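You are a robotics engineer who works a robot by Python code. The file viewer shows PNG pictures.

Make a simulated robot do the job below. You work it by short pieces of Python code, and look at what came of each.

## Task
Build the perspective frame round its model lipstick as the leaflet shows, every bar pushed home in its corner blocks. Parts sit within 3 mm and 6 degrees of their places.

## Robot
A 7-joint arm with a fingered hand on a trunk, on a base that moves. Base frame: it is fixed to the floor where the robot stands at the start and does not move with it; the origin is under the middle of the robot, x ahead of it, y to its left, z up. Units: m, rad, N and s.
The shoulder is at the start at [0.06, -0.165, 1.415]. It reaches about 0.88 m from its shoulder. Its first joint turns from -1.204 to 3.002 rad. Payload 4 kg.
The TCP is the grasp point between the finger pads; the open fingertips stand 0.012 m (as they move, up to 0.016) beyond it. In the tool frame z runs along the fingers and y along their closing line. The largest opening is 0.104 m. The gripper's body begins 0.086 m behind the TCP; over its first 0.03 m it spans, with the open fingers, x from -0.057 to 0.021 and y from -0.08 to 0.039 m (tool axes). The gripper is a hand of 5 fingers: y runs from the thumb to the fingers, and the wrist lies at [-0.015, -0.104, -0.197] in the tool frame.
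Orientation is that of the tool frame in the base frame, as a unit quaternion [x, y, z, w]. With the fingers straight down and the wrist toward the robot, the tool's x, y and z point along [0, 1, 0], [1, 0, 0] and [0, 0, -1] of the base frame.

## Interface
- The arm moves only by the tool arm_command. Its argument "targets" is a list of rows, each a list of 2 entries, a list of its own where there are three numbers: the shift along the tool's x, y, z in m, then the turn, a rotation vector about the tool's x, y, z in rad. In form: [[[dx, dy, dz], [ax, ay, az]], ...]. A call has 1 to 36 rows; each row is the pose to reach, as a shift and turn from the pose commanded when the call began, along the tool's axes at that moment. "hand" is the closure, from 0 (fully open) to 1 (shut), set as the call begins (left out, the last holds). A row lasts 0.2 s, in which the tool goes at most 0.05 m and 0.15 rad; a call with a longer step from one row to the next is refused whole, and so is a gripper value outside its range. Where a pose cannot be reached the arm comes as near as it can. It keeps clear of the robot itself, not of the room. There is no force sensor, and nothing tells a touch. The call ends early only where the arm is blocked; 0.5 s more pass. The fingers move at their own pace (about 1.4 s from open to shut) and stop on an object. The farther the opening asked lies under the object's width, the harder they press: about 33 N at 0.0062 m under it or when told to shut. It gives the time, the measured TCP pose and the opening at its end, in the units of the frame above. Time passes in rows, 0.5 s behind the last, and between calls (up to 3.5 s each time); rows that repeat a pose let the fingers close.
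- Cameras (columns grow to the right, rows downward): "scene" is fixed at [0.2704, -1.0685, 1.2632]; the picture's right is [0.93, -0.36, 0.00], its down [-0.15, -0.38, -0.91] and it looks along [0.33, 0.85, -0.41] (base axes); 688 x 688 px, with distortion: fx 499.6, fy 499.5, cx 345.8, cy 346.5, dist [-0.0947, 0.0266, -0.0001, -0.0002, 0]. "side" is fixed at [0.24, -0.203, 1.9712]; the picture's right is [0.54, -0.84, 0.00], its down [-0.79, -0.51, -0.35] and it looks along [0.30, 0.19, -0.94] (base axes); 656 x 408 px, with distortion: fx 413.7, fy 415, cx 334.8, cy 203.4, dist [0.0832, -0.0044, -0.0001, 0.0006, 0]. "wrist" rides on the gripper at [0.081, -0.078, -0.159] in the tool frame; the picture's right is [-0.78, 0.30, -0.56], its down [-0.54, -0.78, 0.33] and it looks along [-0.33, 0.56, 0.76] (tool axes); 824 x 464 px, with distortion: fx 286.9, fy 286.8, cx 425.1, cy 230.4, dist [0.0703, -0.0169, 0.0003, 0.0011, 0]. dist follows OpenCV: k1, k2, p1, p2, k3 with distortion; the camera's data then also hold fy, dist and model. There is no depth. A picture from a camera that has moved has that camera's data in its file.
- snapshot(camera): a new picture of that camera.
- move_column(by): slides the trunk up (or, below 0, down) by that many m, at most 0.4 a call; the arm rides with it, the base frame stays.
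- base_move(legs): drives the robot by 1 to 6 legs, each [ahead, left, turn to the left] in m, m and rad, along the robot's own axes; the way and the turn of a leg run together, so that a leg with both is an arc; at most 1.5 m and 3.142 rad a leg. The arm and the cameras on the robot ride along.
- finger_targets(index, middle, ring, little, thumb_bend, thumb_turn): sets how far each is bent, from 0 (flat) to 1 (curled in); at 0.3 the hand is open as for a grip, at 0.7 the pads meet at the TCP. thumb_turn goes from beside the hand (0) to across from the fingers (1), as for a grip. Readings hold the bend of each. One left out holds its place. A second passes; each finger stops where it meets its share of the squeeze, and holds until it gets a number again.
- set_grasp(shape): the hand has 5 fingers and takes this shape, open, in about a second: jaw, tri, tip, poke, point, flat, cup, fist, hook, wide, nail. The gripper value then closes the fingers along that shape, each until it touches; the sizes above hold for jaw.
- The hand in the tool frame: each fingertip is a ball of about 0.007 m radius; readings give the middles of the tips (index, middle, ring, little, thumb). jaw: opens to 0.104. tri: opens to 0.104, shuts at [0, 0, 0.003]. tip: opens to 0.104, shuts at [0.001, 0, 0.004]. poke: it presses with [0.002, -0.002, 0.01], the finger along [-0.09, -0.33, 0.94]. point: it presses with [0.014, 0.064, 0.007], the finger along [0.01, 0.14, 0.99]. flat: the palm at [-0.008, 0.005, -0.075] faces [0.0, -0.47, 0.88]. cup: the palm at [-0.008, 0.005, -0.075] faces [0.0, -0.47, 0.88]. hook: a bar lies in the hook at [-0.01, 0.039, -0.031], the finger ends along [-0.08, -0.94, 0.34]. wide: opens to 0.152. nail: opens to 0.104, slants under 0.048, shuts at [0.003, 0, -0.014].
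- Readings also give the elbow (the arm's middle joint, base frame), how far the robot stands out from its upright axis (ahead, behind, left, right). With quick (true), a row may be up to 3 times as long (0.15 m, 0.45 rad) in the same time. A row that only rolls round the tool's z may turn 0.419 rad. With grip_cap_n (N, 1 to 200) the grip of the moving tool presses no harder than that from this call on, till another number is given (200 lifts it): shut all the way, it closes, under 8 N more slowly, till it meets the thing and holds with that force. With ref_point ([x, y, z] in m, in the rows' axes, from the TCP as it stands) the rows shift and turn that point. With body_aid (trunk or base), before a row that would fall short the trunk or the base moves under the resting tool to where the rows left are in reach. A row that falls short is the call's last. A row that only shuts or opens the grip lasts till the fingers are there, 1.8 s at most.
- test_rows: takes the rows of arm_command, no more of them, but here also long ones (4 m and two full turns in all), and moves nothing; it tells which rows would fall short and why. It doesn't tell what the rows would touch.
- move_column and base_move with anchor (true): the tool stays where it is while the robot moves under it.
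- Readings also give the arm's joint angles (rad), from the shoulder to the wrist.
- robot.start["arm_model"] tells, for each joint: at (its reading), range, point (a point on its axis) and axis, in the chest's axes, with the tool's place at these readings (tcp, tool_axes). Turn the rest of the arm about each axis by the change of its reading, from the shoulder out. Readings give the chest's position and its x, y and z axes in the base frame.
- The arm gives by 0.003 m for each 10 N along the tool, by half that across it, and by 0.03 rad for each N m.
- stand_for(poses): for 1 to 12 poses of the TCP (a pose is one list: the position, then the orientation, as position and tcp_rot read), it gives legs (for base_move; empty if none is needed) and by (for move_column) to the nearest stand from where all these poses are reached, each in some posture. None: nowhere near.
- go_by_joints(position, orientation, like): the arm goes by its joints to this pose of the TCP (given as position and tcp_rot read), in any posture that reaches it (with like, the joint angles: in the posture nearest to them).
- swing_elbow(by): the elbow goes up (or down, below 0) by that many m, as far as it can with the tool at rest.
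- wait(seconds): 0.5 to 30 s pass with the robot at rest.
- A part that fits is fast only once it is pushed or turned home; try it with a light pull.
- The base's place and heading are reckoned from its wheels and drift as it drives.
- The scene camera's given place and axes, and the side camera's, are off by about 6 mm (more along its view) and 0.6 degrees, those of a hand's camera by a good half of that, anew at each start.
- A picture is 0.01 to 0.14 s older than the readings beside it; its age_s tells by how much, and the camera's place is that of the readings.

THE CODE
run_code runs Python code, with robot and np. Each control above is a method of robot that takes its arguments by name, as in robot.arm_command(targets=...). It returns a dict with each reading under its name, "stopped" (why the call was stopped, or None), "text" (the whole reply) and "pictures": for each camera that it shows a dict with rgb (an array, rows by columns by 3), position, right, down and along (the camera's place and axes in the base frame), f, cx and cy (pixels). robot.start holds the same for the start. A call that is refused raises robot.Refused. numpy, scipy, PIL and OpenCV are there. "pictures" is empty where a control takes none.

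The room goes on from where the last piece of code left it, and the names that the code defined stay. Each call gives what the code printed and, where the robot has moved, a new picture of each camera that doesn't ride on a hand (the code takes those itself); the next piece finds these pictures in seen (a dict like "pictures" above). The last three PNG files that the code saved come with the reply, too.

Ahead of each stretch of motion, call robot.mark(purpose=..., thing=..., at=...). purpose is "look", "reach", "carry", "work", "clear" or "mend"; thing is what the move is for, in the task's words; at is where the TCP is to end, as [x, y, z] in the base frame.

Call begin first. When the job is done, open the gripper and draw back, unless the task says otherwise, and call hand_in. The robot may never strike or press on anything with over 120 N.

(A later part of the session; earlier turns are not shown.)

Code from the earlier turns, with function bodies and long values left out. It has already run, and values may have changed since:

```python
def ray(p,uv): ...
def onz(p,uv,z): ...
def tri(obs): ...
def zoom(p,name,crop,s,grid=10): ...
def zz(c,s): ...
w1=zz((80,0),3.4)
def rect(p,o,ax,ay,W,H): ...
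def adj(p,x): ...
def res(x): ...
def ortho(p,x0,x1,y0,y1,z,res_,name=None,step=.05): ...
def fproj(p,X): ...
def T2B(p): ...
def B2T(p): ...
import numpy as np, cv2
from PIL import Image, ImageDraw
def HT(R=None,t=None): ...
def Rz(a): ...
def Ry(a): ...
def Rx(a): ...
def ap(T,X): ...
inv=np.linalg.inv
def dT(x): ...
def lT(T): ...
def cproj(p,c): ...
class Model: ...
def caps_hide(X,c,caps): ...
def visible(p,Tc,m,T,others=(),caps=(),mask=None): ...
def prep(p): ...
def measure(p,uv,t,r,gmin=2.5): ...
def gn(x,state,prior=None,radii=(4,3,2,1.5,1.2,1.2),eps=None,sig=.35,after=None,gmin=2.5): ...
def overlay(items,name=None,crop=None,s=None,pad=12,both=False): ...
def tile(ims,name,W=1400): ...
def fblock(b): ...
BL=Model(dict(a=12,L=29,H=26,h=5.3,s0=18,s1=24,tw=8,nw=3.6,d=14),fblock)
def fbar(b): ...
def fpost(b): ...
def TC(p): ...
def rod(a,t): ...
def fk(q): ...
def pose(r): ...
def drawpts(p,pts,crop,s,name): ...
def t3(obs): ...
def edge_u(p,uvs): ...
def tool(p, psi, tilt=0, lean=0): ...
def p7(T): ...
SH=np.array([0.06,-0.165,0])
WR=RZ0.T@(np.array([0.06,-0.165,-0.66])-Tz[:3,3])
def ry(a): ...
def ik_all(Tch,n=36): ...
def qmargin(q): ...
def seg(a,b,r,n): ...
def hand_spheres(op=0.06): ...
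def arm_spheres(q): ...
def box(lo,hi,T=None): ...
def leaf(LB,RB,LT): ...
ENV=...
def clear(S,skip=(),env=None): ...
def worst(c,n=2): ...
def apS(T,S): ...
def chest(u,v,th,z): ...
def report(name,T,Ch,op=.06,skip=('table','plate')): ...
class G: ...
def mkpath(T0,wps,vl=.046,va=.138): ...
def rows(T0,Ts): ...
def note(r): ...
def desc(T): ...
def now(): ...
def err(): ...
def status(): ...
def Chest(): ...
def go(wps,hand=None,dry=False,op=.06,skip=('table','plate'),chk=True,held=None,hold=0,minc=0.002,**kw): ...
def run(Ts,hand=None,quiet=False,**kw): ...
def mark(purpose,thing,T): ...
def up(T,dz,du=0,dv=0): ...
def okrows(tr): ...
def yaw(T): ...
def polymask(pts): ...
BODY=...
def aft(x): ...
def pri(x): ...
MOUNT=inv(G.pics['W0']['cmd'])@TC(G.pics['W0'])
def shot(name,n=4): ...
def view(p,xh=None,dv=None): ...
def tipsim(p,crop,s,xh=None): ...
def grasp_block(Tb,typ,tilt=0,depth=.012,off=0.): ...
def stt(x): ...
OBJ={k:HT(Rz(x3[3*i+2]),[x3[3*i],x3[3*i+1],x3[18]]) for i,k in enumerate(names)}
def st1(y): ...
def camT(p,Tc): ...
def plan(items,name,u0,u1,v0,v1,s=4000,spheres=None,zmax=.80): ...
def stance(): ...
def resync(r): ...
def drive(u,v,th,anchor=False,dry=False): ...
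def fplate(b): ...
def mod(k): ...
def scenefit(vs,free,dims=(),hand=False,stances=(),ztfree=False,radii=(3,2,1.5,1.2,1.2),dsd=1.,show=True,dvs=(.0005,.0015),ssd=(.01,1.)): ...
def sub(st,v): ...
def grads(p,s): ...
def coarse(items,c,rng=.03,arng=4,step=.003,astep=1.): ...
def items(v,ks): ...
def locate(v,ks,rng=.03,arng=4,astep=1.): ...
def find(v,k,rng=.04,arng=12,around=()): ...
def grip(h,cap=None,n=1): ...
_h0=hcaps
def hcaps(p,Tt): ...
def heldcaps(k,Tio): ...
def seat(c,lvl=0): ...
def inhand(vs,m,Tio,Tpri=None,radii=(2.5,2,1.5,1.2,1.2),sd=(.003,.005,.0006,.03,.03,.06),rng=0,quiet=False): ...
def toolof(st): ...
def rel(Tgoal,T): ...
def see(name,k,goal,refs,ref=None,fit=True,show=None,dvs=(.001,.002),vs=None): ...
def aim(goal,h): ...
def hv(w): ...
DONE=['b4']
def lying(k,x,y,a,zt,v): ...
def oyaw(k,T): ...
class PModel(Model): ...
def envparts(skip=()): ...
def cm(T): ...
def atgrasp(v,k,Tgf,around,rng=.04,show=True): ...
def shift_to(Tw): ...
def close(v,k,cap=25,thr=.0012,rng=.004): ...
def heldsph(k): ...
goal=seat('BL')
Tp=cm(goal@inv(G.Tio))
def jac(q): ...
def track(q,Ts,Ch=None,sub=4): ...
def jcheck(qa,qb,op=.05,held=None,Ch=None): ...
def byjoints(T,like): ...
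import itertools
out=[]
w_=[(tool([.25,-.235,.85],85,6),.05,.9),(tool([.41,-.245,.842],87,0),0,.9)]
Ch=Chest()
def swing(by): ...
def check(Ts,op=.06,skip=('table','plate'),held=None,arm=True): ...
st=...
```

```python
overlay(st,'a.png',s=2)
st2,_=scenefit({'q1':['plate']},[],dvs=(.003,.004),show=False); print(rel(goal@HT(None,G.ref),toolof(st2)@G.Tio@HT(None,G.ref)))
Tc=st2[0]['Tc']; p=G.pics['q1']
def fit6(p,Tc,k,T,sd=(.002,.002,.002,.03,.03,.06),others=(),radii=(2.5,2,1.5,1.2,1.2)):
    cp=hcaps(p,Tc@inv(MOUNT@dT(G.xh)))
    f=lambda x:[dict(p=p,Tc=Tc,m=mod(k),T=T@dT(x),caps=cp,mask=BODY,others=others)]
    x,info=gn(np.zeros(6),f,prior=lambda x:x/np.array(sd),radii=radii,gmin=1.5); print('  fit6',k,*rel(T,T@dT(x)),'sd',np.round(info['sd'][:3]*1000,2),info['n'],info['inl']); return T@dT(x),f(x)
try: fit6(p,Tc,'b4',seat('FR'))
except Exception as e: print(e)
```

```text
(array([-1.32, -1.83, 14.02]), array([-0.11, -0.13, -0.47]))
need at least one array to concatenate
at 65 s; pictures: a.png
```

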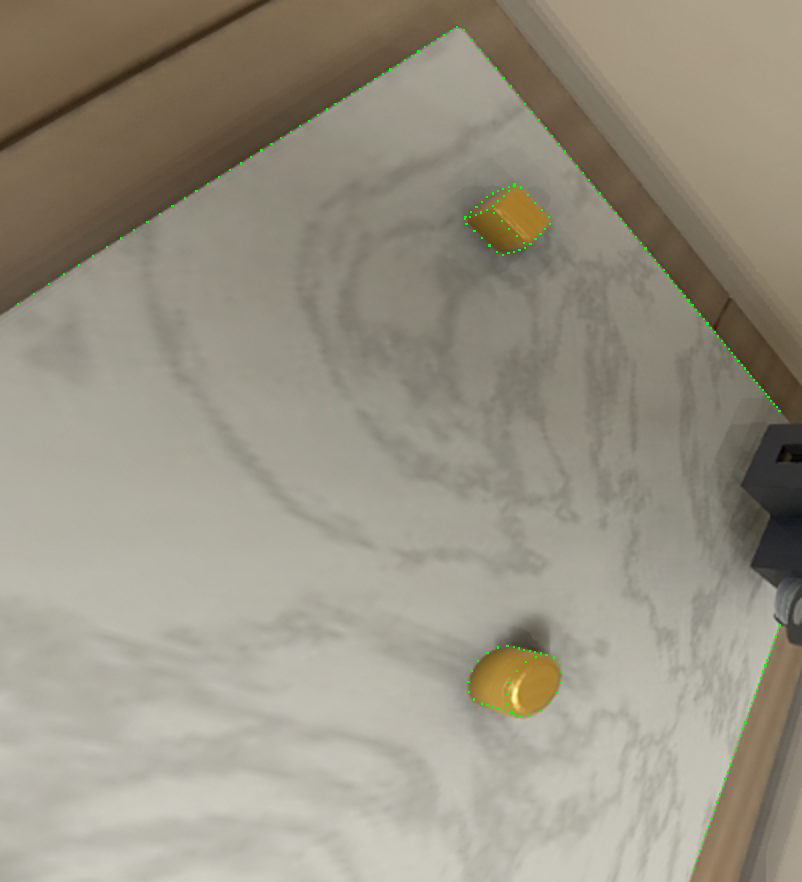

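```python
def enter(name,k,goal,refs,h0,h1,tol=1.3,show=None):
    A=aim(goal,h0); n=int(np.ceil((h0-h1)/.0018))
    run([A]+[up(A,-(h0-h1)*x) for x in np.r_[.08,np.linspace(0,1,n+1)[1:]]],quiet=True)
    see(name,k,goal,refs,show=show); ok=abs(G.off[0][2]-h1*1000)<tol and np.hypot(*G.off[0][:2])<1.3
    if not ok: print('  NOT entered as expected'); status()
    return ok
def press(name,k,goal,refs,over=.004,show=None):
    A=now(); d=G.off[0][2]/1000+over; n=int(np.ceil(d/.0022))
    run([up(A,-d*x) for x in np.linspace(0,1,n+1)[1:]],quiet=True); G.sd=(.003,.005,.002,.04,.04,.06); see(name,k,goal,refs,show=show)
mark('work','corner block',goal@inv(G.Tio))
if enter('q2','b5',goal,['plate'],.013,.0055): press('q3','b5',goal,['plate'],.0045)
```

```text
inhand ['q2'] d mm [ 0.6 -0.3  0.1] deg [-0.  -0.6 -0.6] sd [0.13 0.15 0.28] [0.33 0.25 0.23] 284 250 0.115
  q2 part-goal [-0.05 -0.29  6.53] [ 0.12 -0.35  0.41] | tool-cmd [-2.44 -3.16  0.61] [0.28 0.21 0.22] | pic-cmd [-1.82 -1.25 -0.35]
  inhand ['q3'] d mm [ 0.  -0.2 -0.4] deg [-0.1 -0.  -1.2] sd [0.14 0.16 0.29] [0.31 0.25 0.22] 270 254 0.118
  q3 part-goal [ 0.36 -0.2   0.57] [-0.08  0.01  0.89] | tool-cmd [-2.18 -3.16  5.01] [0.29 0.03 0.16] | pic-cmd [-0.94 -1.75  4.88]
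at 69 s; pictures: scene, side
```

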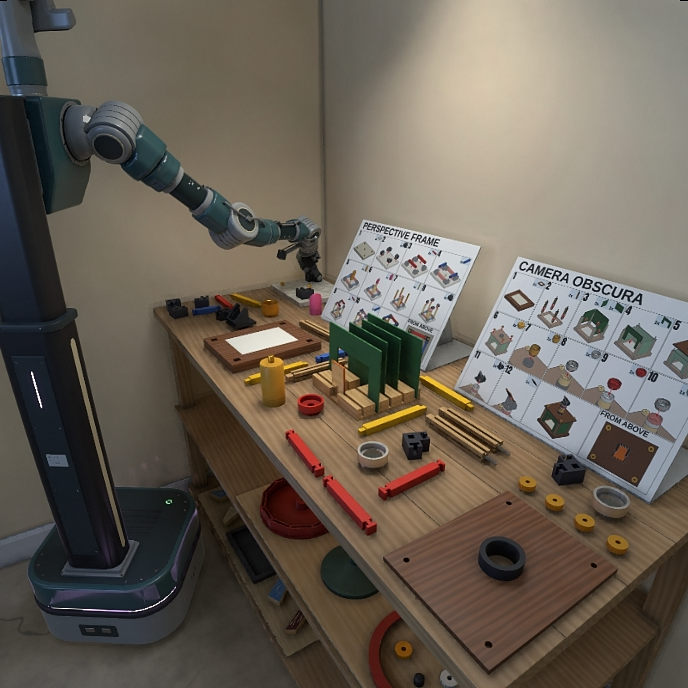

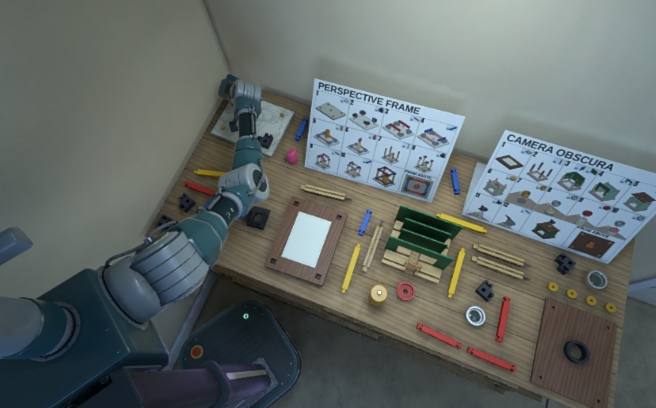

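```python
def pull(name,k,goal,refs,d,show=None):
    A=now(); n=int(np.ceil(d/.0025)); z0=G.off[0][2]
    run([up(A,d*x) for x in np.linspace(0,1,n+1)[1:]]+[up(A,d)],quiet=True); see(name,k,goal,refs,show=show); print('  rose %.2f'%(G.off[0][2]-z0)); return G.off[0][2]-z0
pull('q4','b5',goal,['plate'],.0066)
```

```text
inhand ['q4'] d mm [ 0.3 -0.4  0.1] deg [-0.2 -0.4 -0.5] sd [0.13 0.15 0.28] [0.31 0.25 0.22] 282 268 0.103
  q4 part-goal [-0.06 -0.2   0.73] [ 0.18 -0.13  0.36] | tool-cmd [-2.72 -2.96 -0.85] [0.15 0.23 0.22] | pic-cmd [-2.09 -1.58 -1.29]
  rose 0.16
at 70 s; pictures: scene, side
```

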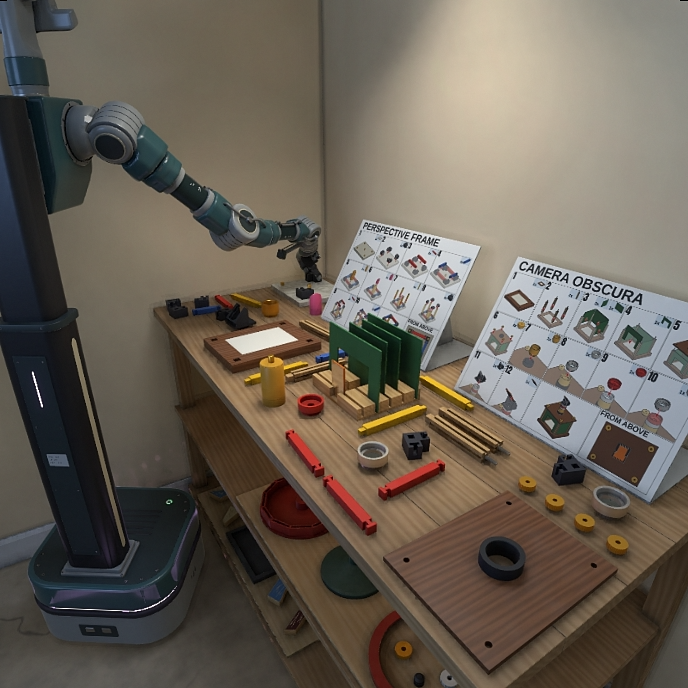

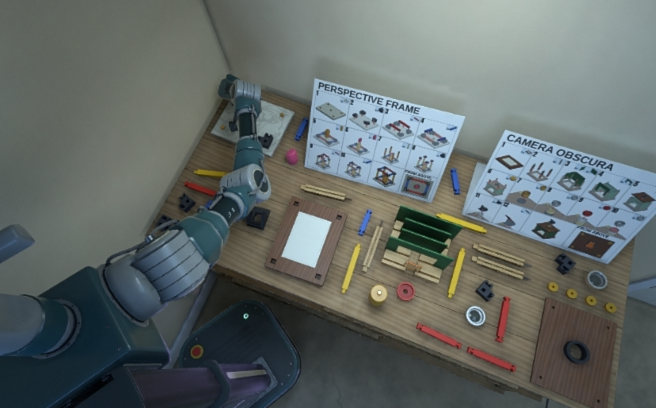

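```python
pull('q5','b5',goal,['plate'],.0014)
```

```text
inhand ['q5'] d mm [ 0.3 -0.2  0.3] deg [ 0.2 -1.5 -0.1] sd [0.13 0.15 0.28] [0.32 0.25 0.21] 293 270 0.108
  q5 part-goal [ 0.12 -0.32  1.67] [ 0.05 -1.26 -0.19] | tool-cmd [-3.01 -3.27 -1.15] [0.18 0.22 0.18] | pic-cmd [-2.7  -1.7  -1.99]
  rose 0.94
at 71 s; pictures: scene, side
```

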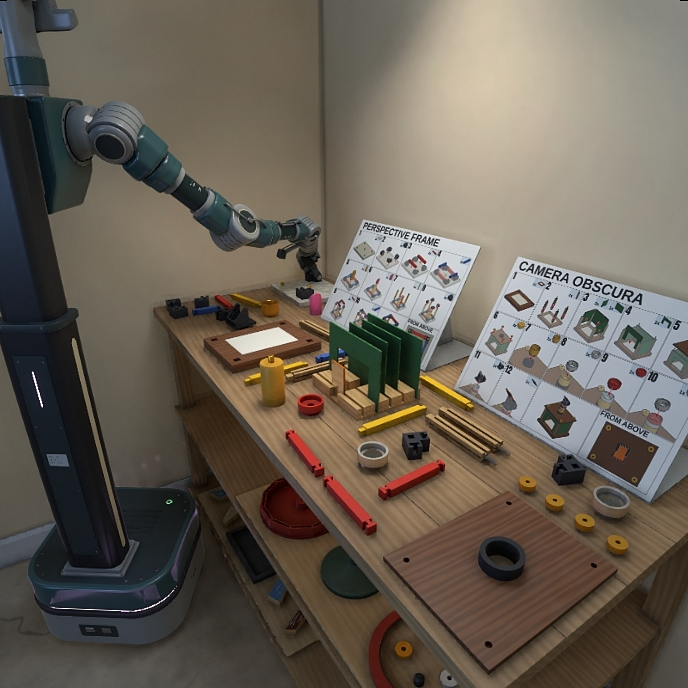

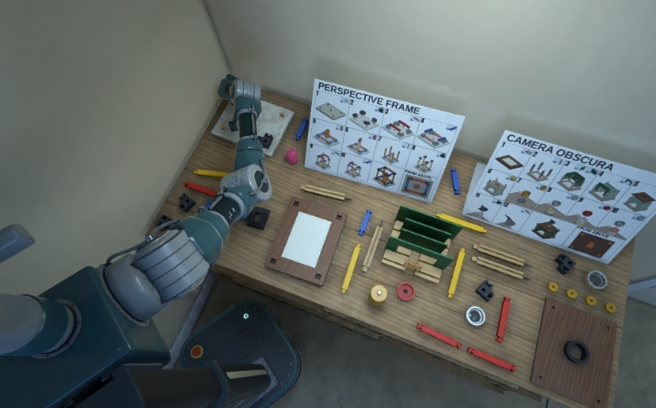

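```python
press('q6','b5',goal,['plate'],.004)
def release(k,goal,w,unload,thing):
    OBJ[k]=goal.copy(); DONE.append(k); mark('clear',thing,up(now(),.05))
    A=up(now(),unload); run([A,A,A,A],hand=hv(w))
release('b5',goal,.058,.0035,'corner block')
p=shot('q7'); st,_=scenefit({'q7':['plate']},[],dvs=(.002,.003),show=False); T,it=fit6(p,st[0]['Tc'],'b5',goal)
# mirror holder
for nm,uv in dict(a=(1122,511),b=(1217,558),c=(1068,636),d=(1160,670),e=(1078,522)).items(): print(nm,onz(camT(G.pics['W0'],view(G.pics['W0'])[1]),w1(*uv),.818 if nm in'ab' else .77))
ortho(camT(G.pics['h1'],view(G.pics['h1'])[1]),.1,.3,-.36,-.16,.77,.0004,'a.png',.02)
tile([Image.open('a.png'),ortho(camT(G.pics['W0'],view(G.pics['W0'])[1]),.1,.3,-.36,-.16,.77,.0004,None,.02)],'a.png')
```

```text
inhand ['q6'] d mm [ 0.3 -0.1 -0.2] deg [-0.2 -0.1 -1.1] sd [0.13 0.16 0.28] [0.32 0.25 0.22] 280 252 0.122
  q6 part-goal [-0.14 -0.22  0.64] [-0.    0.1   0.92] | tool-cmd [-2.51 -3.34  3.07] [0.26 0.16 0.17] | pic-cmd [-1.87 -1.91  3.13]
t74.0 [ 0.532  -0.0703  0.7961] psi 87.9 tilt 27.8 lean -0.3 | err mm [ 0.1 -2.7  1.5] deg [0.22 0.17 0.02] | w 0.0604 q [ 0.55  0.61  0.1   0.75  0.93 -0.77 -1.43] elb [ 0.16 -0.32  1.04] zc 1.265 
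  fit6 b5 [ 0.24 -0.3   0.68] [0.06 0.03 0.8 ] sd [0.2  0.12 0.16] 339 321
a [ 0.1761 -0.2727  0.818 ]
b [ 0.1808 -0.3245  0.818 ]
c [ 0.1378 -0.2793  0.77  ]
d [ 0.1443 -0.3299  0.77  ]
e [ 0.2036 -0.2714  0.77  ]
at 74 s; pictures: scene, side, a.png
```

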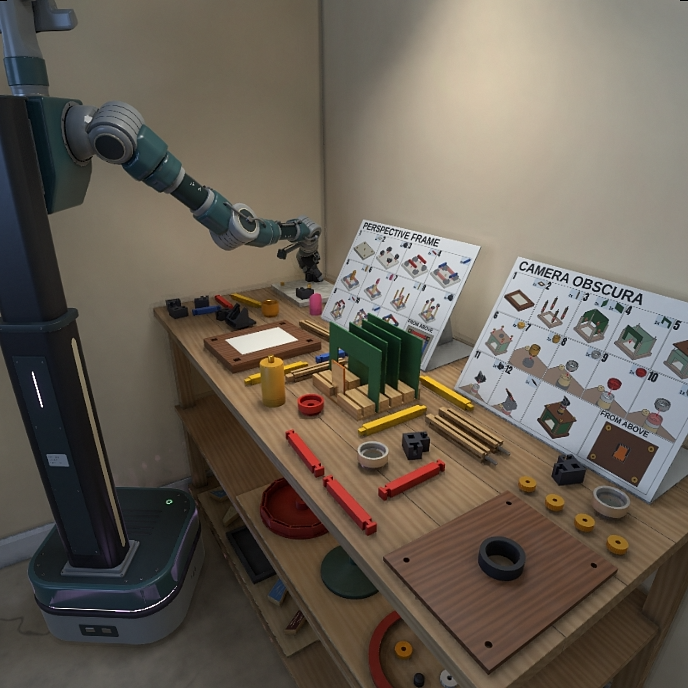

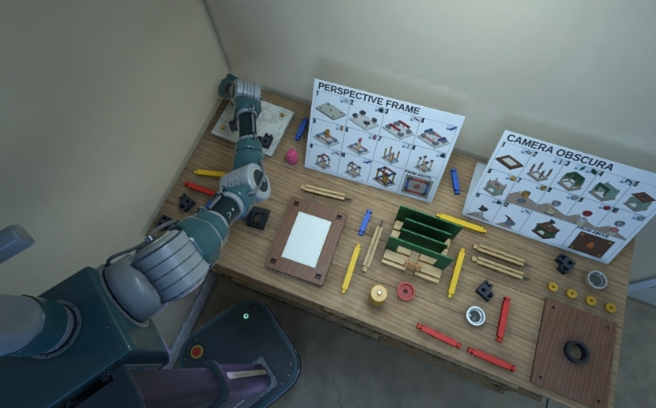

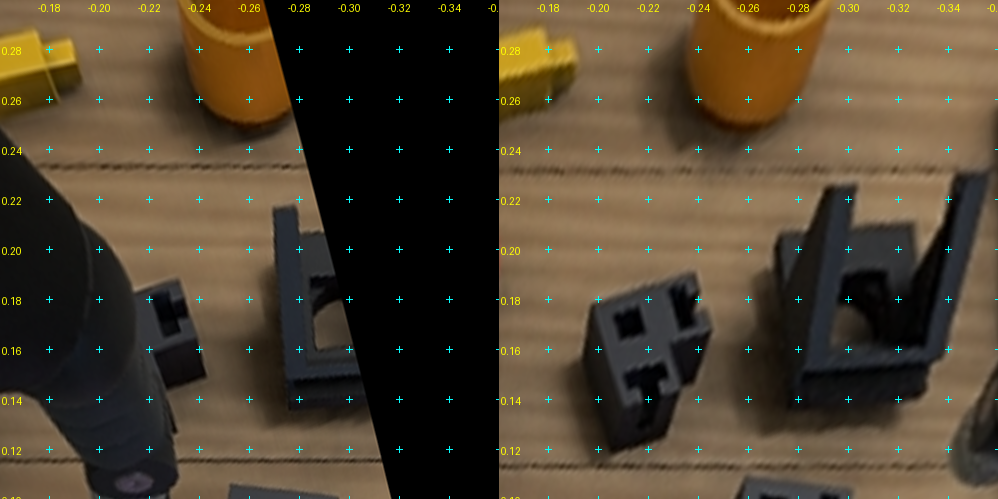

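```python
ENV['holder']=box([.135,-.332,.76],[.21,-.268,.82]); ENV['cup']=box([.253,-.285,.76],[.302,-.236,.80])
G.off0=np.array([-.0023,-.002,-.0003])
def cm(T): return HT(None,-G.off0)@T
envparts(['b5','b6'])
gf=lambda T:grasp_block(T,270,0)@HT(None,[0,.0035,0])
Tg=gf(OBJ['b6']); print(desc(Tg)); mark('reach','corner block',Tg)
wp=[(up(now(),.055,-.005),.025,.7),(cm(up(Tg,.085,.01,.012)),.04,1),(cm(up(Tg,.035)),.01,.55),(cm(Tg),0,.25)]
go(wp,hand=hv(.056),op=.056,hold=1)
st=atgrasp('g4','b6',gf,['b1','b2','b3','B1','R1'])
```

```text
[ 0.1588 -0.2143  0.7765] psi 107.3 tilt -0.0 lean -0.0
  rows 18 hand [('holder', 0.003), ('o_B1', 0.02), ('o_R1', 0.023)] arm [('holder', 0.101)] marg 0.45 D 0.37..0.622 q2max 0.69 q6max -0.80 qend [-0.5  0.5  0.4  1.9  1.2 -1.2 -1.1]
t78.5 [ 0.1608 -0.2128  0.7765] psi 107.1 tilt -0.1 lean -0.3 | err mm [-0.3 -0.5 -0.3] deg [ 0.23  0.12 -0.2 ] | w 0.0551 q [-0.48  0.46  0.39  1.92  1.14 -1.26 -1.13] elb [-0.02 -0.54  0.99] zc 1.265 
  coarse [ 0.0063  0.0009 -4.6   ] score 0.41
{'n': 1315, 'N': 1599, 'inl': 1193, 'med': 0.127}
   b6 [   0.1634   -0.2078 -166.7396] 
   g4 [ 0.2 -0.5 -1.1 -0.3  1.3  1.3]
  moved [6.24 1.28 0.  ] [ 0.    0.   -3.99] tool-cmd [-1.66  0.34 -0.94] to go (tool) [-4.7 -2.6 -0.7] [ 0.2 -0.1  3.9]
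at 79 s; pictures: scene, side, a.png
```

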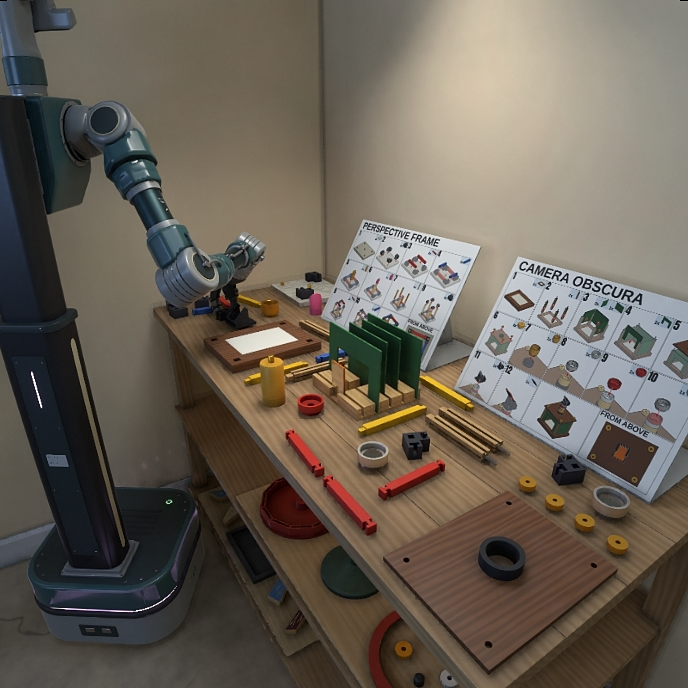

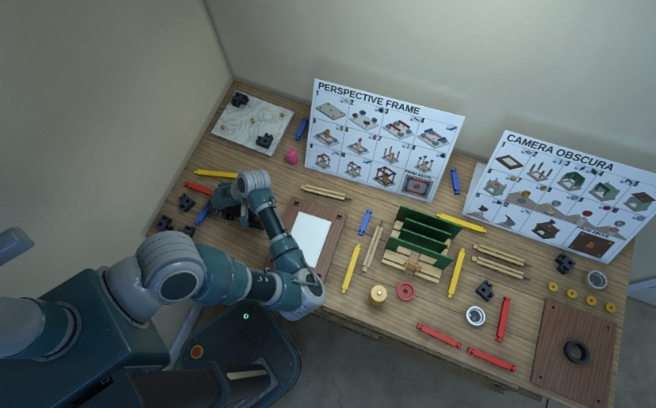

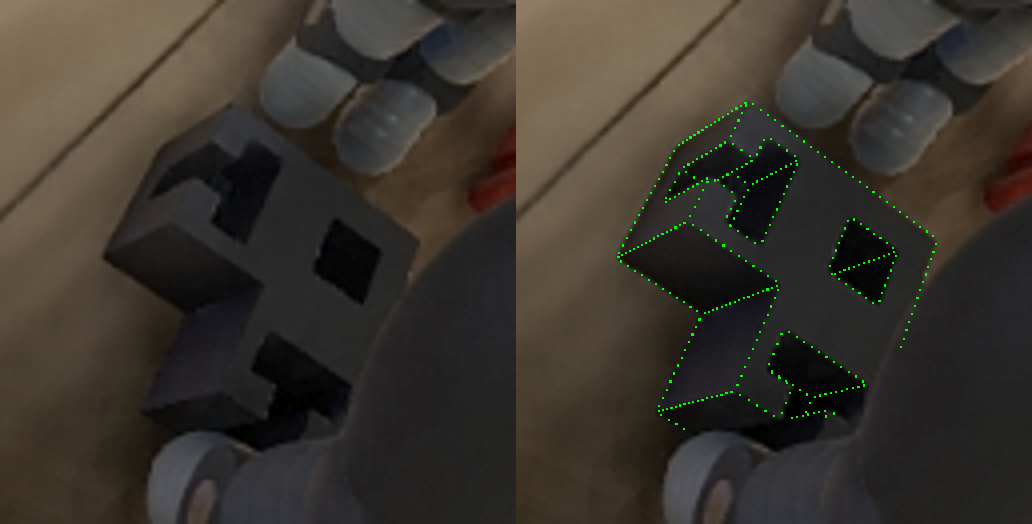

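```python
b6n=OBJ['b6'].copy(); b6o=lying('b6',.1572,-.2091,-162.75,G.zt,BL.v); ims=[]
for v in ('g2c','p1h','g3','g3c','q0'):
    p=G.pics[v]; Tt,Tc=view(p)
    try: ims.append(overlay([dict(p=p,Tc=Tc,m=BL,T=b6o)],None,s=3,pad=10))
    except Exception as e: print(v,e)
ims.append(zoom(G.pics['g4'],'a.png',(250,250,560,464),2,0))
tile(ims,'a.png')
```

```text
at 79 s; pictures: a.png
```

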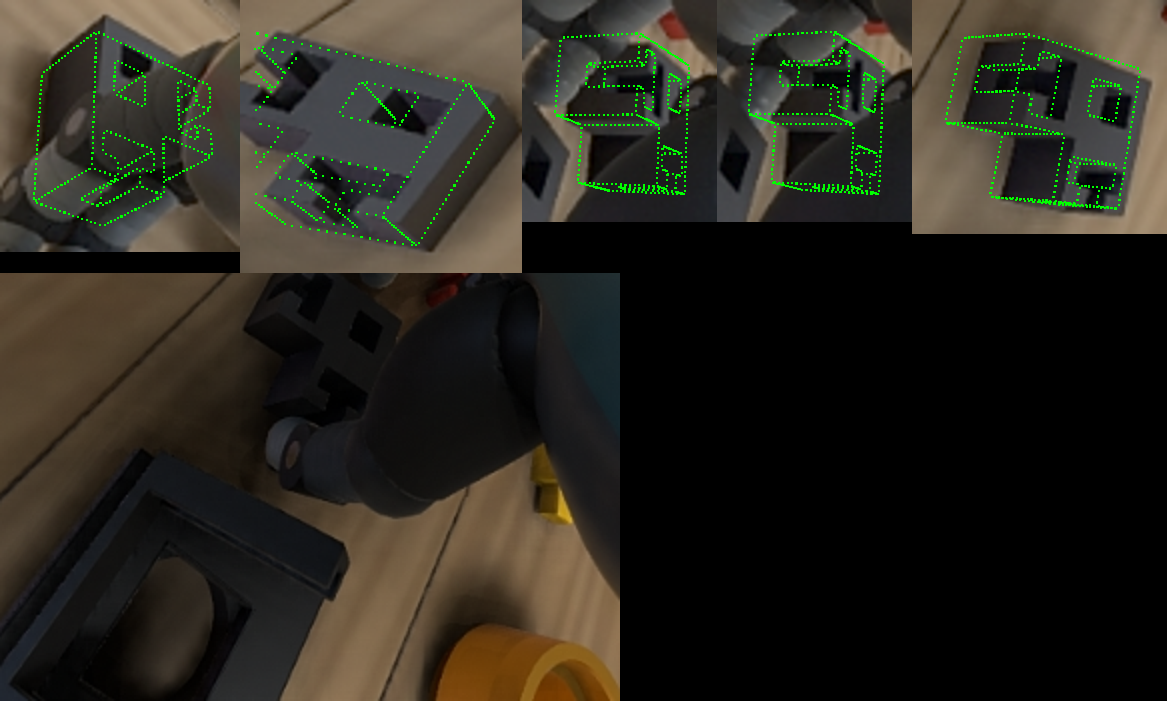

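```python
Tm=MOUNT@dT(G.xh); pc=camT(G.pics['g1'],Tm)
def onx(uv,x):
    d=ray(pc,uv)[0]; o=Tm[:3,3]; return o+d*(x-o[0])/d[0]
tile([zoom(G.pics[v],'a.png',(405,170,500,265),5,10) for v in('W0','g1','q1')]+[zoom(G.pics[v],'a.png',(360,290,500,400),3.4,10) for v in('W0','g1','q1')],'a.png',1450)
print('open',onx((448.9,198.9),.0145),onx((430.8,206.4),.0135))
print('63',onx((447.2,194.1),.016),onx((426.1,212.9),.015),onx((394.4,348.1),.009))
```

```text
open [ 0.0145  0.0456 -0.0328] [ 0.0135  0.0538 -0.0071]
63 [ 0.016   0.0498 -0.0312] [ 0.015   0.0464 -0.0068] [ 0.009  -0.047  -0.0176]
at 79 s; pictures: a.png
```

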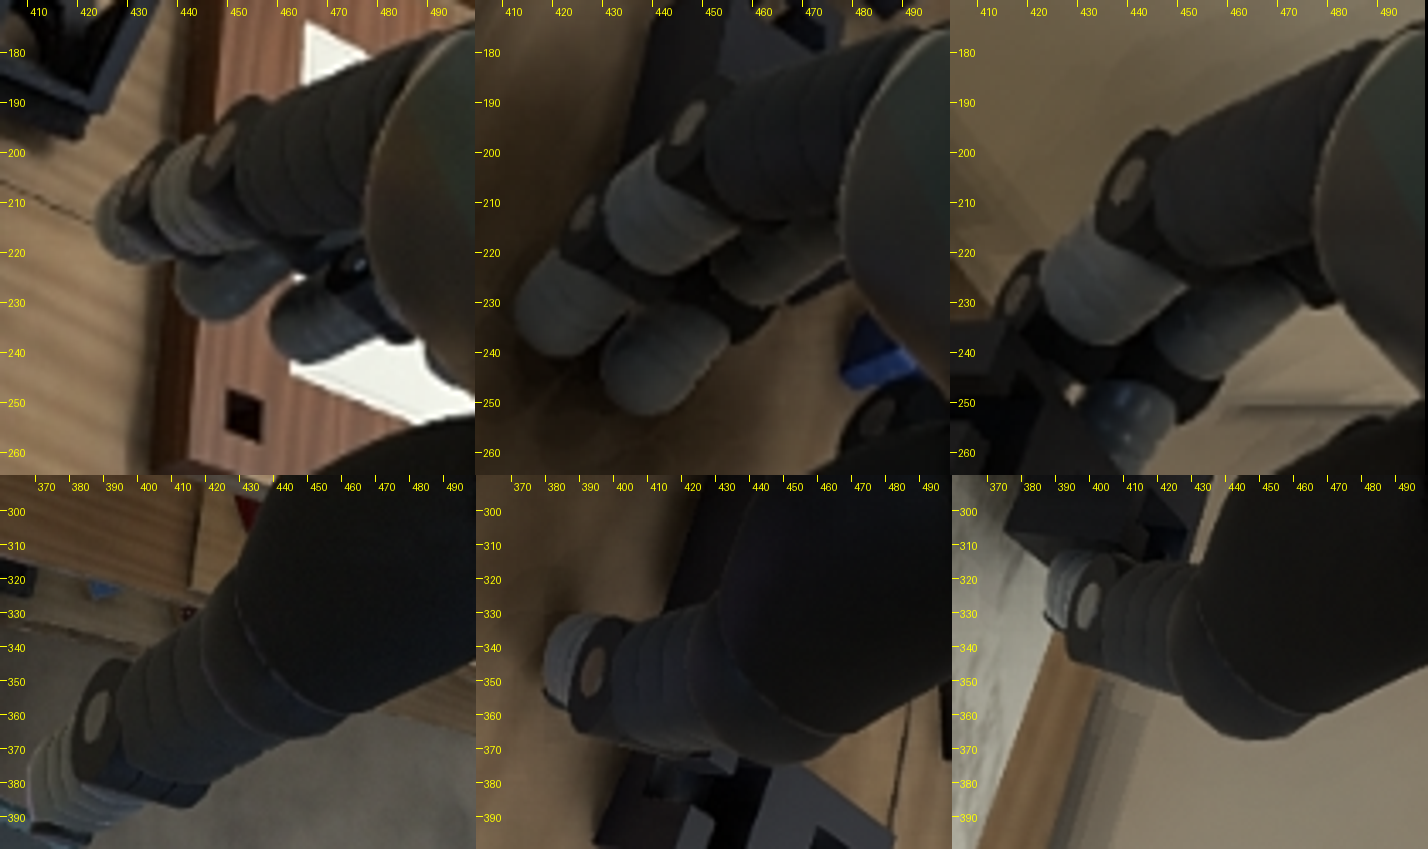

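```python
def hand_spheres(op=0.06):
    S=seg(WR,WR+np.array([0,.602,.799])*.065,.040,3)+seg([.084,-.083,-.168],[.09,-.094,-.185],.021,2)+seg([.03,-.09,-.16],[.08,-.085,-.17],.008,4)
    for x in(.008,-.016,-.042): S+=seg([x*.6-.005,-.045,-.115],[x,.025,-.075],.017,5)
    yf=op/2+.007; yd=yf+.0045+.1*(.104-op); yp=.033+.26*op
    for x in((.008,-.008) if G.shape!='tip' else (.002,)):
        S+=seg([x,.03,-.068],[x,yp,-.03],.009,4)+seg([x,yp,-.03],[x,yd,-.008],.008,3)+seg([x,yd,-.008],[x,yf,.004],.0072,3)
    for x in((-.026,-.04) if G.shape!='tip' else (-.012,-.026,-.04)): S+=seg([x,.03,-.068],[x,.018,-.028],.009,4)+seg([x,.018,-.028],[x,-.004,-.038],.008,3)
    ym=-(.026+.33*op)
    S+=seg([-.003,-.042,-.085],[0,ym,-.05],.015,3)+seg([0,ym,-.05],[0,-yf-.009,-.0176],.0098,4)+seg([0,-yf-.009,-.0176],[0,-yf-.002,.0033],.008,3)
    return np.array(S)
G.shape='tri'
G.Tg=G.Tg@HT(None,[0,.001,0])
it=close('g4c','b6')
goal=seat('BR'); Tp=cm(goal@inv(G.Tio)); print(desc(Tp)); envparts(['b6'])
mark('carry','corner block',Tp); N=now()
wp=[(up(N,.07,0,.004),.025,.7),(up(Tp,.06,-.03,0),.03,1),(up(Tp,.025),.008,.4),(up(Tp,.0145),0,.15)]
go(wp,op=.042,held=heldsph('b'),hold=1)
G.ref=[0,0,-.026]
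st=see('r1','b6',goal,['plate','b4','b5'],show='a.png')
```

```text
t80.8 [ 0.166  -0.2147  0.7795] psi 103.1 tilt 0.2 lean 0.1 | err mm [-0.1 -2.2  2.1] deg [ 0.19 -0.07 -0.25] | w 0.0350 q [-0.49  0.44  0.41  1.93  1.11 -1.24 -1.07] elb [-0.03 -0.54  0.99] zc 1.265 
  tips [[8.1, 23.0, 3.8], [-8.4, 23.4, 3.1], [0.4, -21.6, 0.8]] [0.58, 0.58, 0.97, 0.98, 0.57, 1.0]
  coarse [0.0001 0.0008 0.9333] score 0.37
  inhand ['g4c'] d mm [0.1 1.4 0.2] deg [-3.6  0.4 -0.3] sd [0.13 0.19 0.32] [0.3  0.26 0.21] 282 267 0.106
[ 0.5225 -0.2214  0.7946] psi -2.1 tilt 0.4 lean 3.6
  rows 22 hand [('holder', 0.01), ('o_R1', 0.026), ('o_b4', 0.027)] arm [('leaf1', 0.083)] marg 0.44 D 0.37..0.584 q2max 0.52 q6max -1.14 qend [ 0.4  0.5  0.5  1.1 -0.  -1.1  0.4]
t86.1 [ 0.5236 -0.2231  0.809 ] psi -1.8 tilt 0.3 lean 3.6 | err mm [ 1.1 -1.7 -0.1] deg [0.13 0.03 0.34] | w 0.0261 q [ 0.36  0.52  0.5   1.12  0.   -1.15  0.44] elb [ 0.13 -0.35  1.  ] zc 1.265 
  inhand ['r1'] d mm [ 0.4 -0.9  0.6] deg [-5.  -1.1  0.4] sd [0.11 0.16 0.28] [0.31 0.25 0.19] 307 270 0.146
  r1 part-goal [-0.49  0.04 14.53] [-1.3  -1.57 -0.15] | tool-cmd [-0.94 -1.93 -0.09] [ 0.23 -0.2   0.47] | pic-cmd [-1.04  0.37  0.48]
at 86 s; pictures: scene, side, a.png
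```

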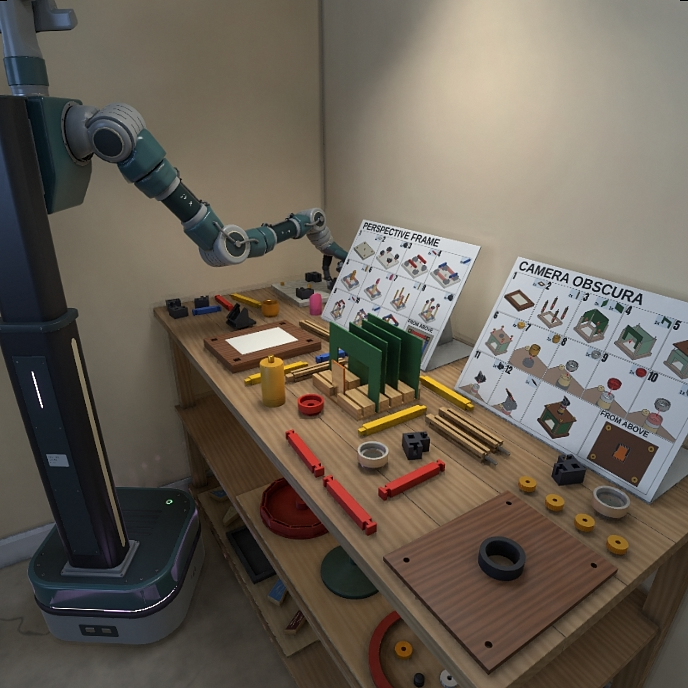

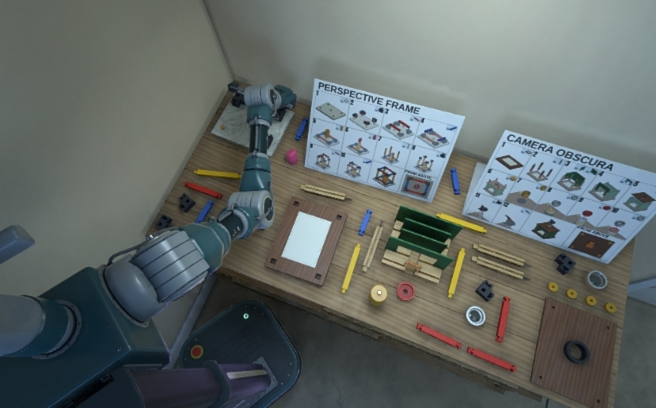

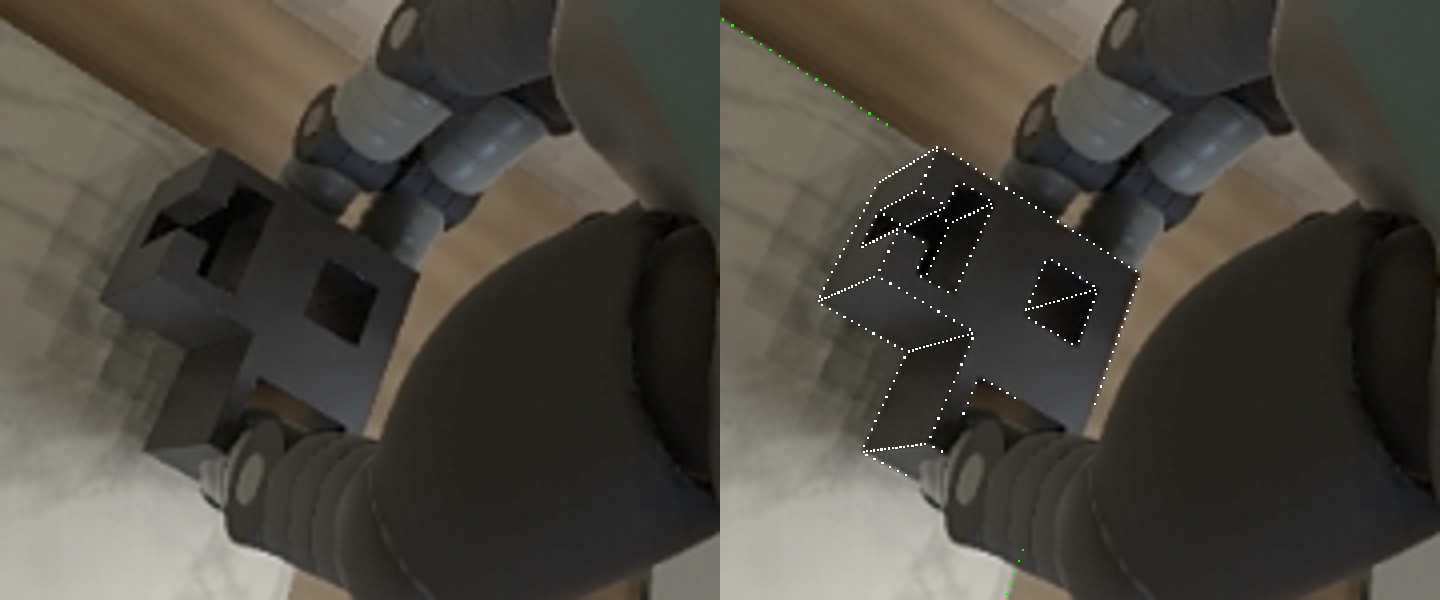

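```python
mark('work','corner block',goal@inv(G.Tio))
G.sd=(.003,.005,.002,.1,.05,.06)
go([(aim(goal,.013),0,.15)],chk=False,hold=1)
st=see('r2','b6',goal,['plate','b4','b5'])
if enter('r3','b6',goal,['plate','b4','b5'],.0125,.0055): press('r4','b6',goal,['plate','b4','b5'],.004,show='a.png')
```

```text
t86.8 [ 0.524  -0.2232  0.8081] psi -2.0 tilt -1.0 lean 5.1 | err mm [ 0.5 -1.3  0.4] deg [ 0.16 -0.08 -0.09] | w 0.0260 q [ 0.37  0.52  0.51  1.09  0.03 -1.15  0.42] elb [ 0.13 -0.34  1.  ] zc 1.265 
  inhand ['r2'] d mm [ 0.3 -0.9  0.6] deg [-5.1 -1.2 -0.6] sd [0.12 0.15 0.29] [0.29 0.26 0.19] 312 269 0.151
  r2 part-goal [ 0.29 -0.44 12.44] [-0.09 -0.22  0.62] | tool-cmd [-0.73 -2.3  -0.75] [ 0.26 -0.35  0.09] | pic-cmd [ 0.25 -0.9  -0.1 ]
  inhand ['r3'] d mm [ 0.3 -0.7  0.5] deg [-5.2 -1.3 -0.7] sd [0.12 0.16 0.31] [0.3  0.27 0.2 ] 302 266 0.179
  r3 part-goal [-0.07  1.25  6.76] [0.34 0.12 0.58] | tool-cmd [-1.01 -1.21  0.52] [ 0.66 -0.1   0.52] | pic-cmd [-0.46  0.38 -0.68]
  inhand ['r4'] d mm [ 0.  -0.9  0.4] deg [-5.1 -1.1 -0.9] sd [0.13 0.16 0.31] [0.32 0.31 0.2 ] 286 242 0.198
  r4 part-goal [-0.32  2.79  0.41] [ 0.31 -0.08  0.21] | tool-cmd [-1.09  0.6   4.72] [ 0.44 -0.43  0.04] | pic-cmd [-1.3   0.93  4.06]
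at 90 s; pictures: scene, side, a.png
```

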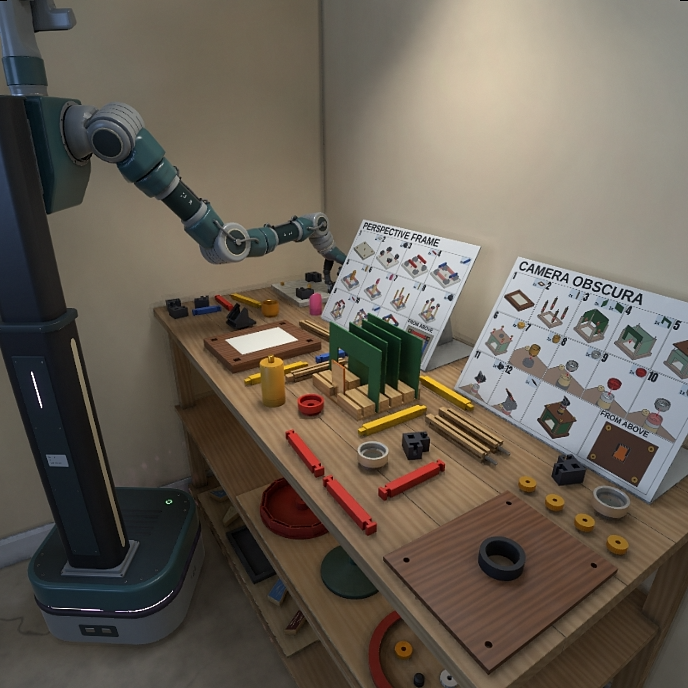

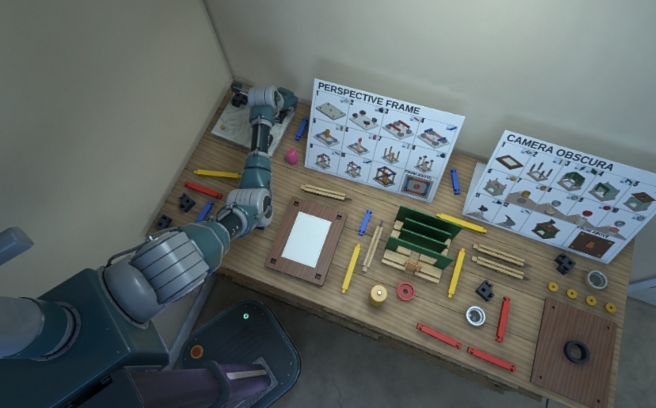

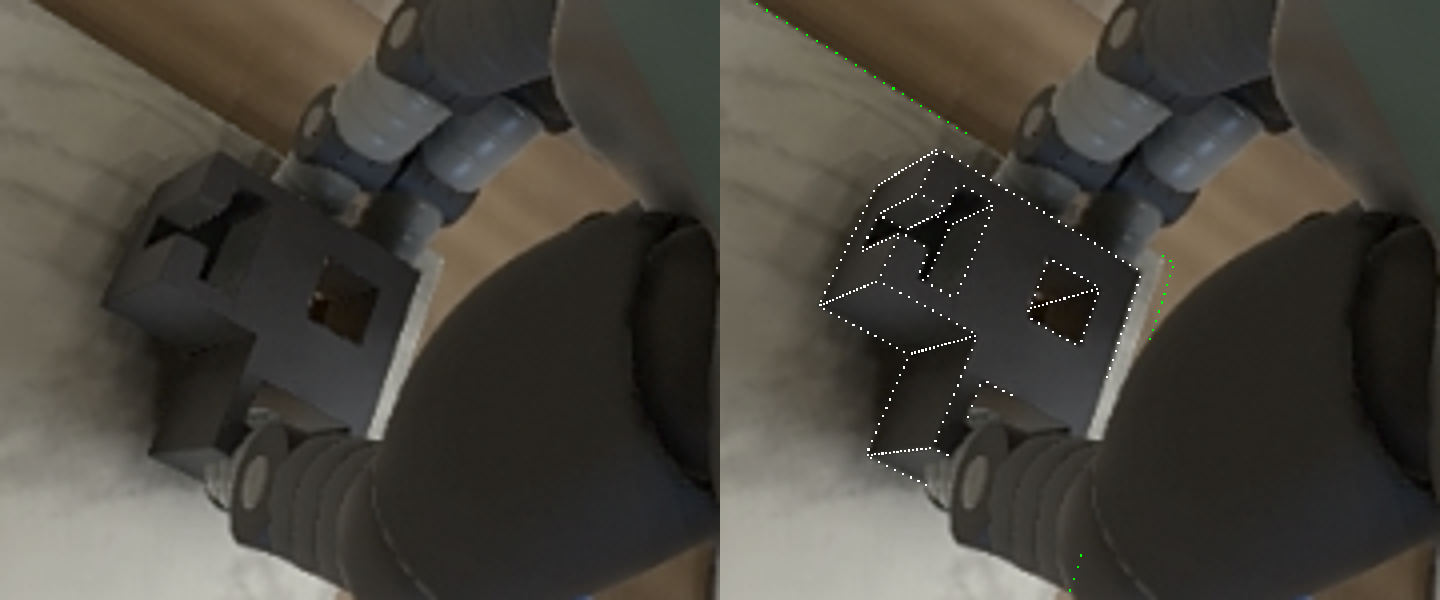

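```python
ims=[]
for v in('r2','r4'):
    st,_=scenefit({v:['plate','b4','b5']},[],dvs=(.001,.002),radii=(4,3,2,1.5,1.2,1.2)); ims.append(overlay(st,None,crop=(0,0,520,464),s=1.4))
tile(ims,'a.png',1500)
```

```text
{'n': 679, 'N': 821, 'inl': 576, 'med': 0.21}
   r2 [-1.5 -0.9  0.7 -4.7 -0.7 -1.6]
{'n': 345, 'N': 785, 'inl': 262, 'med': 0.315}
   r4 [-0.3  0.2 -0.7 -6.  -1.9 -2. ]
at 90 s; pictures: a.png
```

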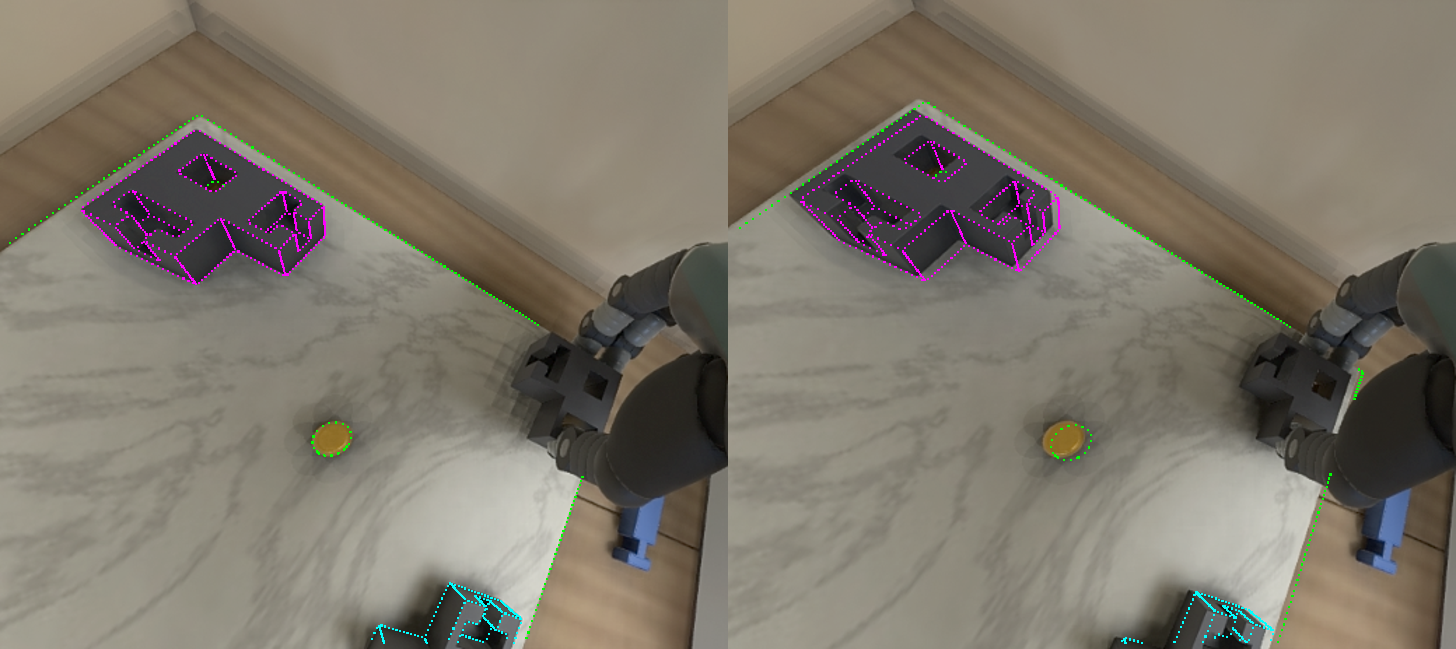

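```python
def camfit(v,refs,rng=.006,dvs=(.003,.003,.0012,.0025,.0025,.004)):
    p=G.pics[v]; Tt,Tc=view(p); it=items(v,refs); import io,contextlib
    with contextlib.redirect_stdout(io.StringIO()): D=coarse(it,Tt[:3,3],rng,1.,.002,1.)
    c=HT(None,Tt[:3,3]); M=MOUNT@dT(G.xh); W=lambda x:c@dT(x)@inv(c)@Tt
    def f(x):
        T=W(x); cp=hcaps(p,T); return [dict(s,Tc=T@M,caps=cp) for s in it]
    x,info=gn(lT(inv(c)@inv(D)@c),f,prior=lambda x:x/np.array(dvs),radii=(3,2,1.5,1.2,1.2)); G.info=info
    if info['inl']<.62*info['N']: print('  (weak fit',info['N'],info['n'],info['inl'],')')
    return f(x)
def see(name,k,goal,refs,ref=None,fit=True,show=None,new=True,vs=None):
    p=shot(name) if new else G.pics[name]; p['held']=heldcaps(k,G.Tio)
    st=camfit(name,refs); G.Tt=toolof(st); G.st=st
    if fit: G.Tio,it=inhand([name]+(vs or []),mod(k),G.Tio,G.Tpri,sd=G.sd,rng=.003 if new else 0,quiet=True)
    R=HT(None,G.ref if ref is None else ref); G.off=rel(goal@R,G.Tt@G.Tio@R); x=lT(G.Tio@inv(G.Tpri))
    print(' ',name,'part-goal',*G.off,'| tool-cmd',rel(inv(p['TB'])@p['cmd'],G.Tt)[0],'| inhand',np.round(x[:3]*1000,1),np.round(np.degrees(x[3:]),1))
    if show:
        a=[dict(s) for s in st]+[dict(p=p,Tc=st[0]['Tc'],m=mod(k),T=G.Tt@G.Tio,caps=_h0(p,G.Tt),mask=BODY)]
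        overlay(a,show,crop=G.crop,s=G.cs,both=True)
    return st
_co=coarse
def coarse(*a,quiet=True,**k):
    import io,contextlib
    with contextlib.redirect_stdout(io.StringIO()) as o: D=_co(*a,**k)
    G.cotxt=o.getvalue(); return D
for v in('r1','r2','r3','r4'): see(v,'b6',goal,['plate','b4','b5'],new=False)
for k in('b4','b5'): fit6(G.pics['r4'],G.st[0]['Tc'],k,OBJ[k])
```

```text
r1 part-goal [-0.43 -0.01 14.49] [-1.27 -1.73 -0.12] | tool-cmd [-0.96 -1.97 -0.1 ] | inhand [ 0.3 -0.9  0.7] [-5.1 -1.1  0.4]
  r2 part-goal [ 0.25 -0.49 12.41] [-0.02 -0.23  0.62] | tool-cmd [-0.78 -2.38 -0.76] | inhand [ 0.3 -0.9  0.6] [-5.  -1.2 -0.6]
  r3 part-goal [-0.23  0.01  5.32] [0.12 0.1  0.24] | tool-cmd [-1.19 -2.36 -0.89] | inhand [ 0.3 -0.7  0.6] [-5.1 -1.2 -0.7]
  r4 part-goal [-0.22  0.2   0.38] [0.4  0.07 0.33] | tool-cmd [-0.94 -2.02  4.7 ] | inhand [ 0.  -0.9  0.4] [-5.1 -1.1 -0.9]
  fit6 b4 [-0.06 -0.19  0.24] [ 0.4  -0.68  0.74] sd [0.12 0.39 0.81] 132 118
  fit6 b5 [-0.04  0.04  0.07] [-0.08 -0.15  0.29] sd [0.05 0.07 0.14] 415 377
at 90 s; pictures: none, as the robot has not moved
```

```python
release('b6',goal,.060,.0045,'corner block')
p=shot('r5'); st=camfit('r5',['plate','b4','b5']); T,it=fit6(p,st[0]['Tc'],'b6',goal)
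envparts(['b6','b1']); G.off0=np.array([-.0015,-.001,-.0005])
gf=lambda T:grasp_block(T,90,-23)@HT(None,[0,.002,0])
Tg=gf(OBJ['b1']); print(desc(Tg)); mark('reach','corner block',Tg)
wp=[(up(now(),.06,-.003),.025,.7),(cm(up(Tg,.075,.01,-.01)),.04,1),(cm(up(Tg,.035)),.01,.55),(cm(Tg),0,.25)]
if abs(T[2,3]-goal[2,3])<.0012:
    go(wp,op=.06,hold=1)
    st=atgrasp('g5','b1',gf,['b2','b3','B1','R1','Y1'])
```

```text
t91.0 [ 0.5224 -0.2228  0.7949] psi -2.4 tilt -1.1 lean 5.4 | err mm [-0.8 -1.3  0.4] deg [ 0.15 -0.07  0.04] | w 0.0639 q [ 0.37  0.52  0.51  1.05  0.02 -1.12  0.44] elb [ 0.13 -0.34  1.  ] zc 1.265 
  fit6 b6 [0.08 0.02 0.26] [ 0.36 -0.06  0.23] sd [0.11 0.09 0.24] 389 332
[ 0.0563 -0.0402  0.7762] psi -6.7 tilt -23.0 lean -0.0
  rows 20 hand [('o_b2y', 0.004), ('o_b3y', 0.005), ('o_b2', 0.01)] arm [('leaf1', 0.076)] marg -0.03 D 0.32..0.585 q2max 0.53 q6max -0.93 qend [-0.4 -0.4 -0.   2.  -0.8 -0.9  1.3]
t95.9 [ 0.0571 -0.0392  0.7781] psi -6.5 tilt -23.1 lean 0.0 | err mm [-0.7  0.   1.4] deg [0.13 0.02 0.19] | w 0.0596 q [-0.26  0.2  -0.48  2.01 -0.63 -1.39  1.8 ] elb [-0.07 -0.44  0.94] zc 1.263 
{'n': 747, 'N': 834, 'inl': 645, 'med': 0.155}
   b1 [  0.0455  -0.0373 -97.1825] 
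   g5 [-0.7  0.5 -0.3 -0.8 -0.2  0.3]
  moved [-0.02  0.16  0.  ] [ 0.    0.   -0.49] tool-cmd [-0.39 -0.07  0.81] to go (tool) [-1.4 -1.1  0.8] [-0.2 -0.1  0.6]
at 96 s; pictures: scene, side, a.png
```

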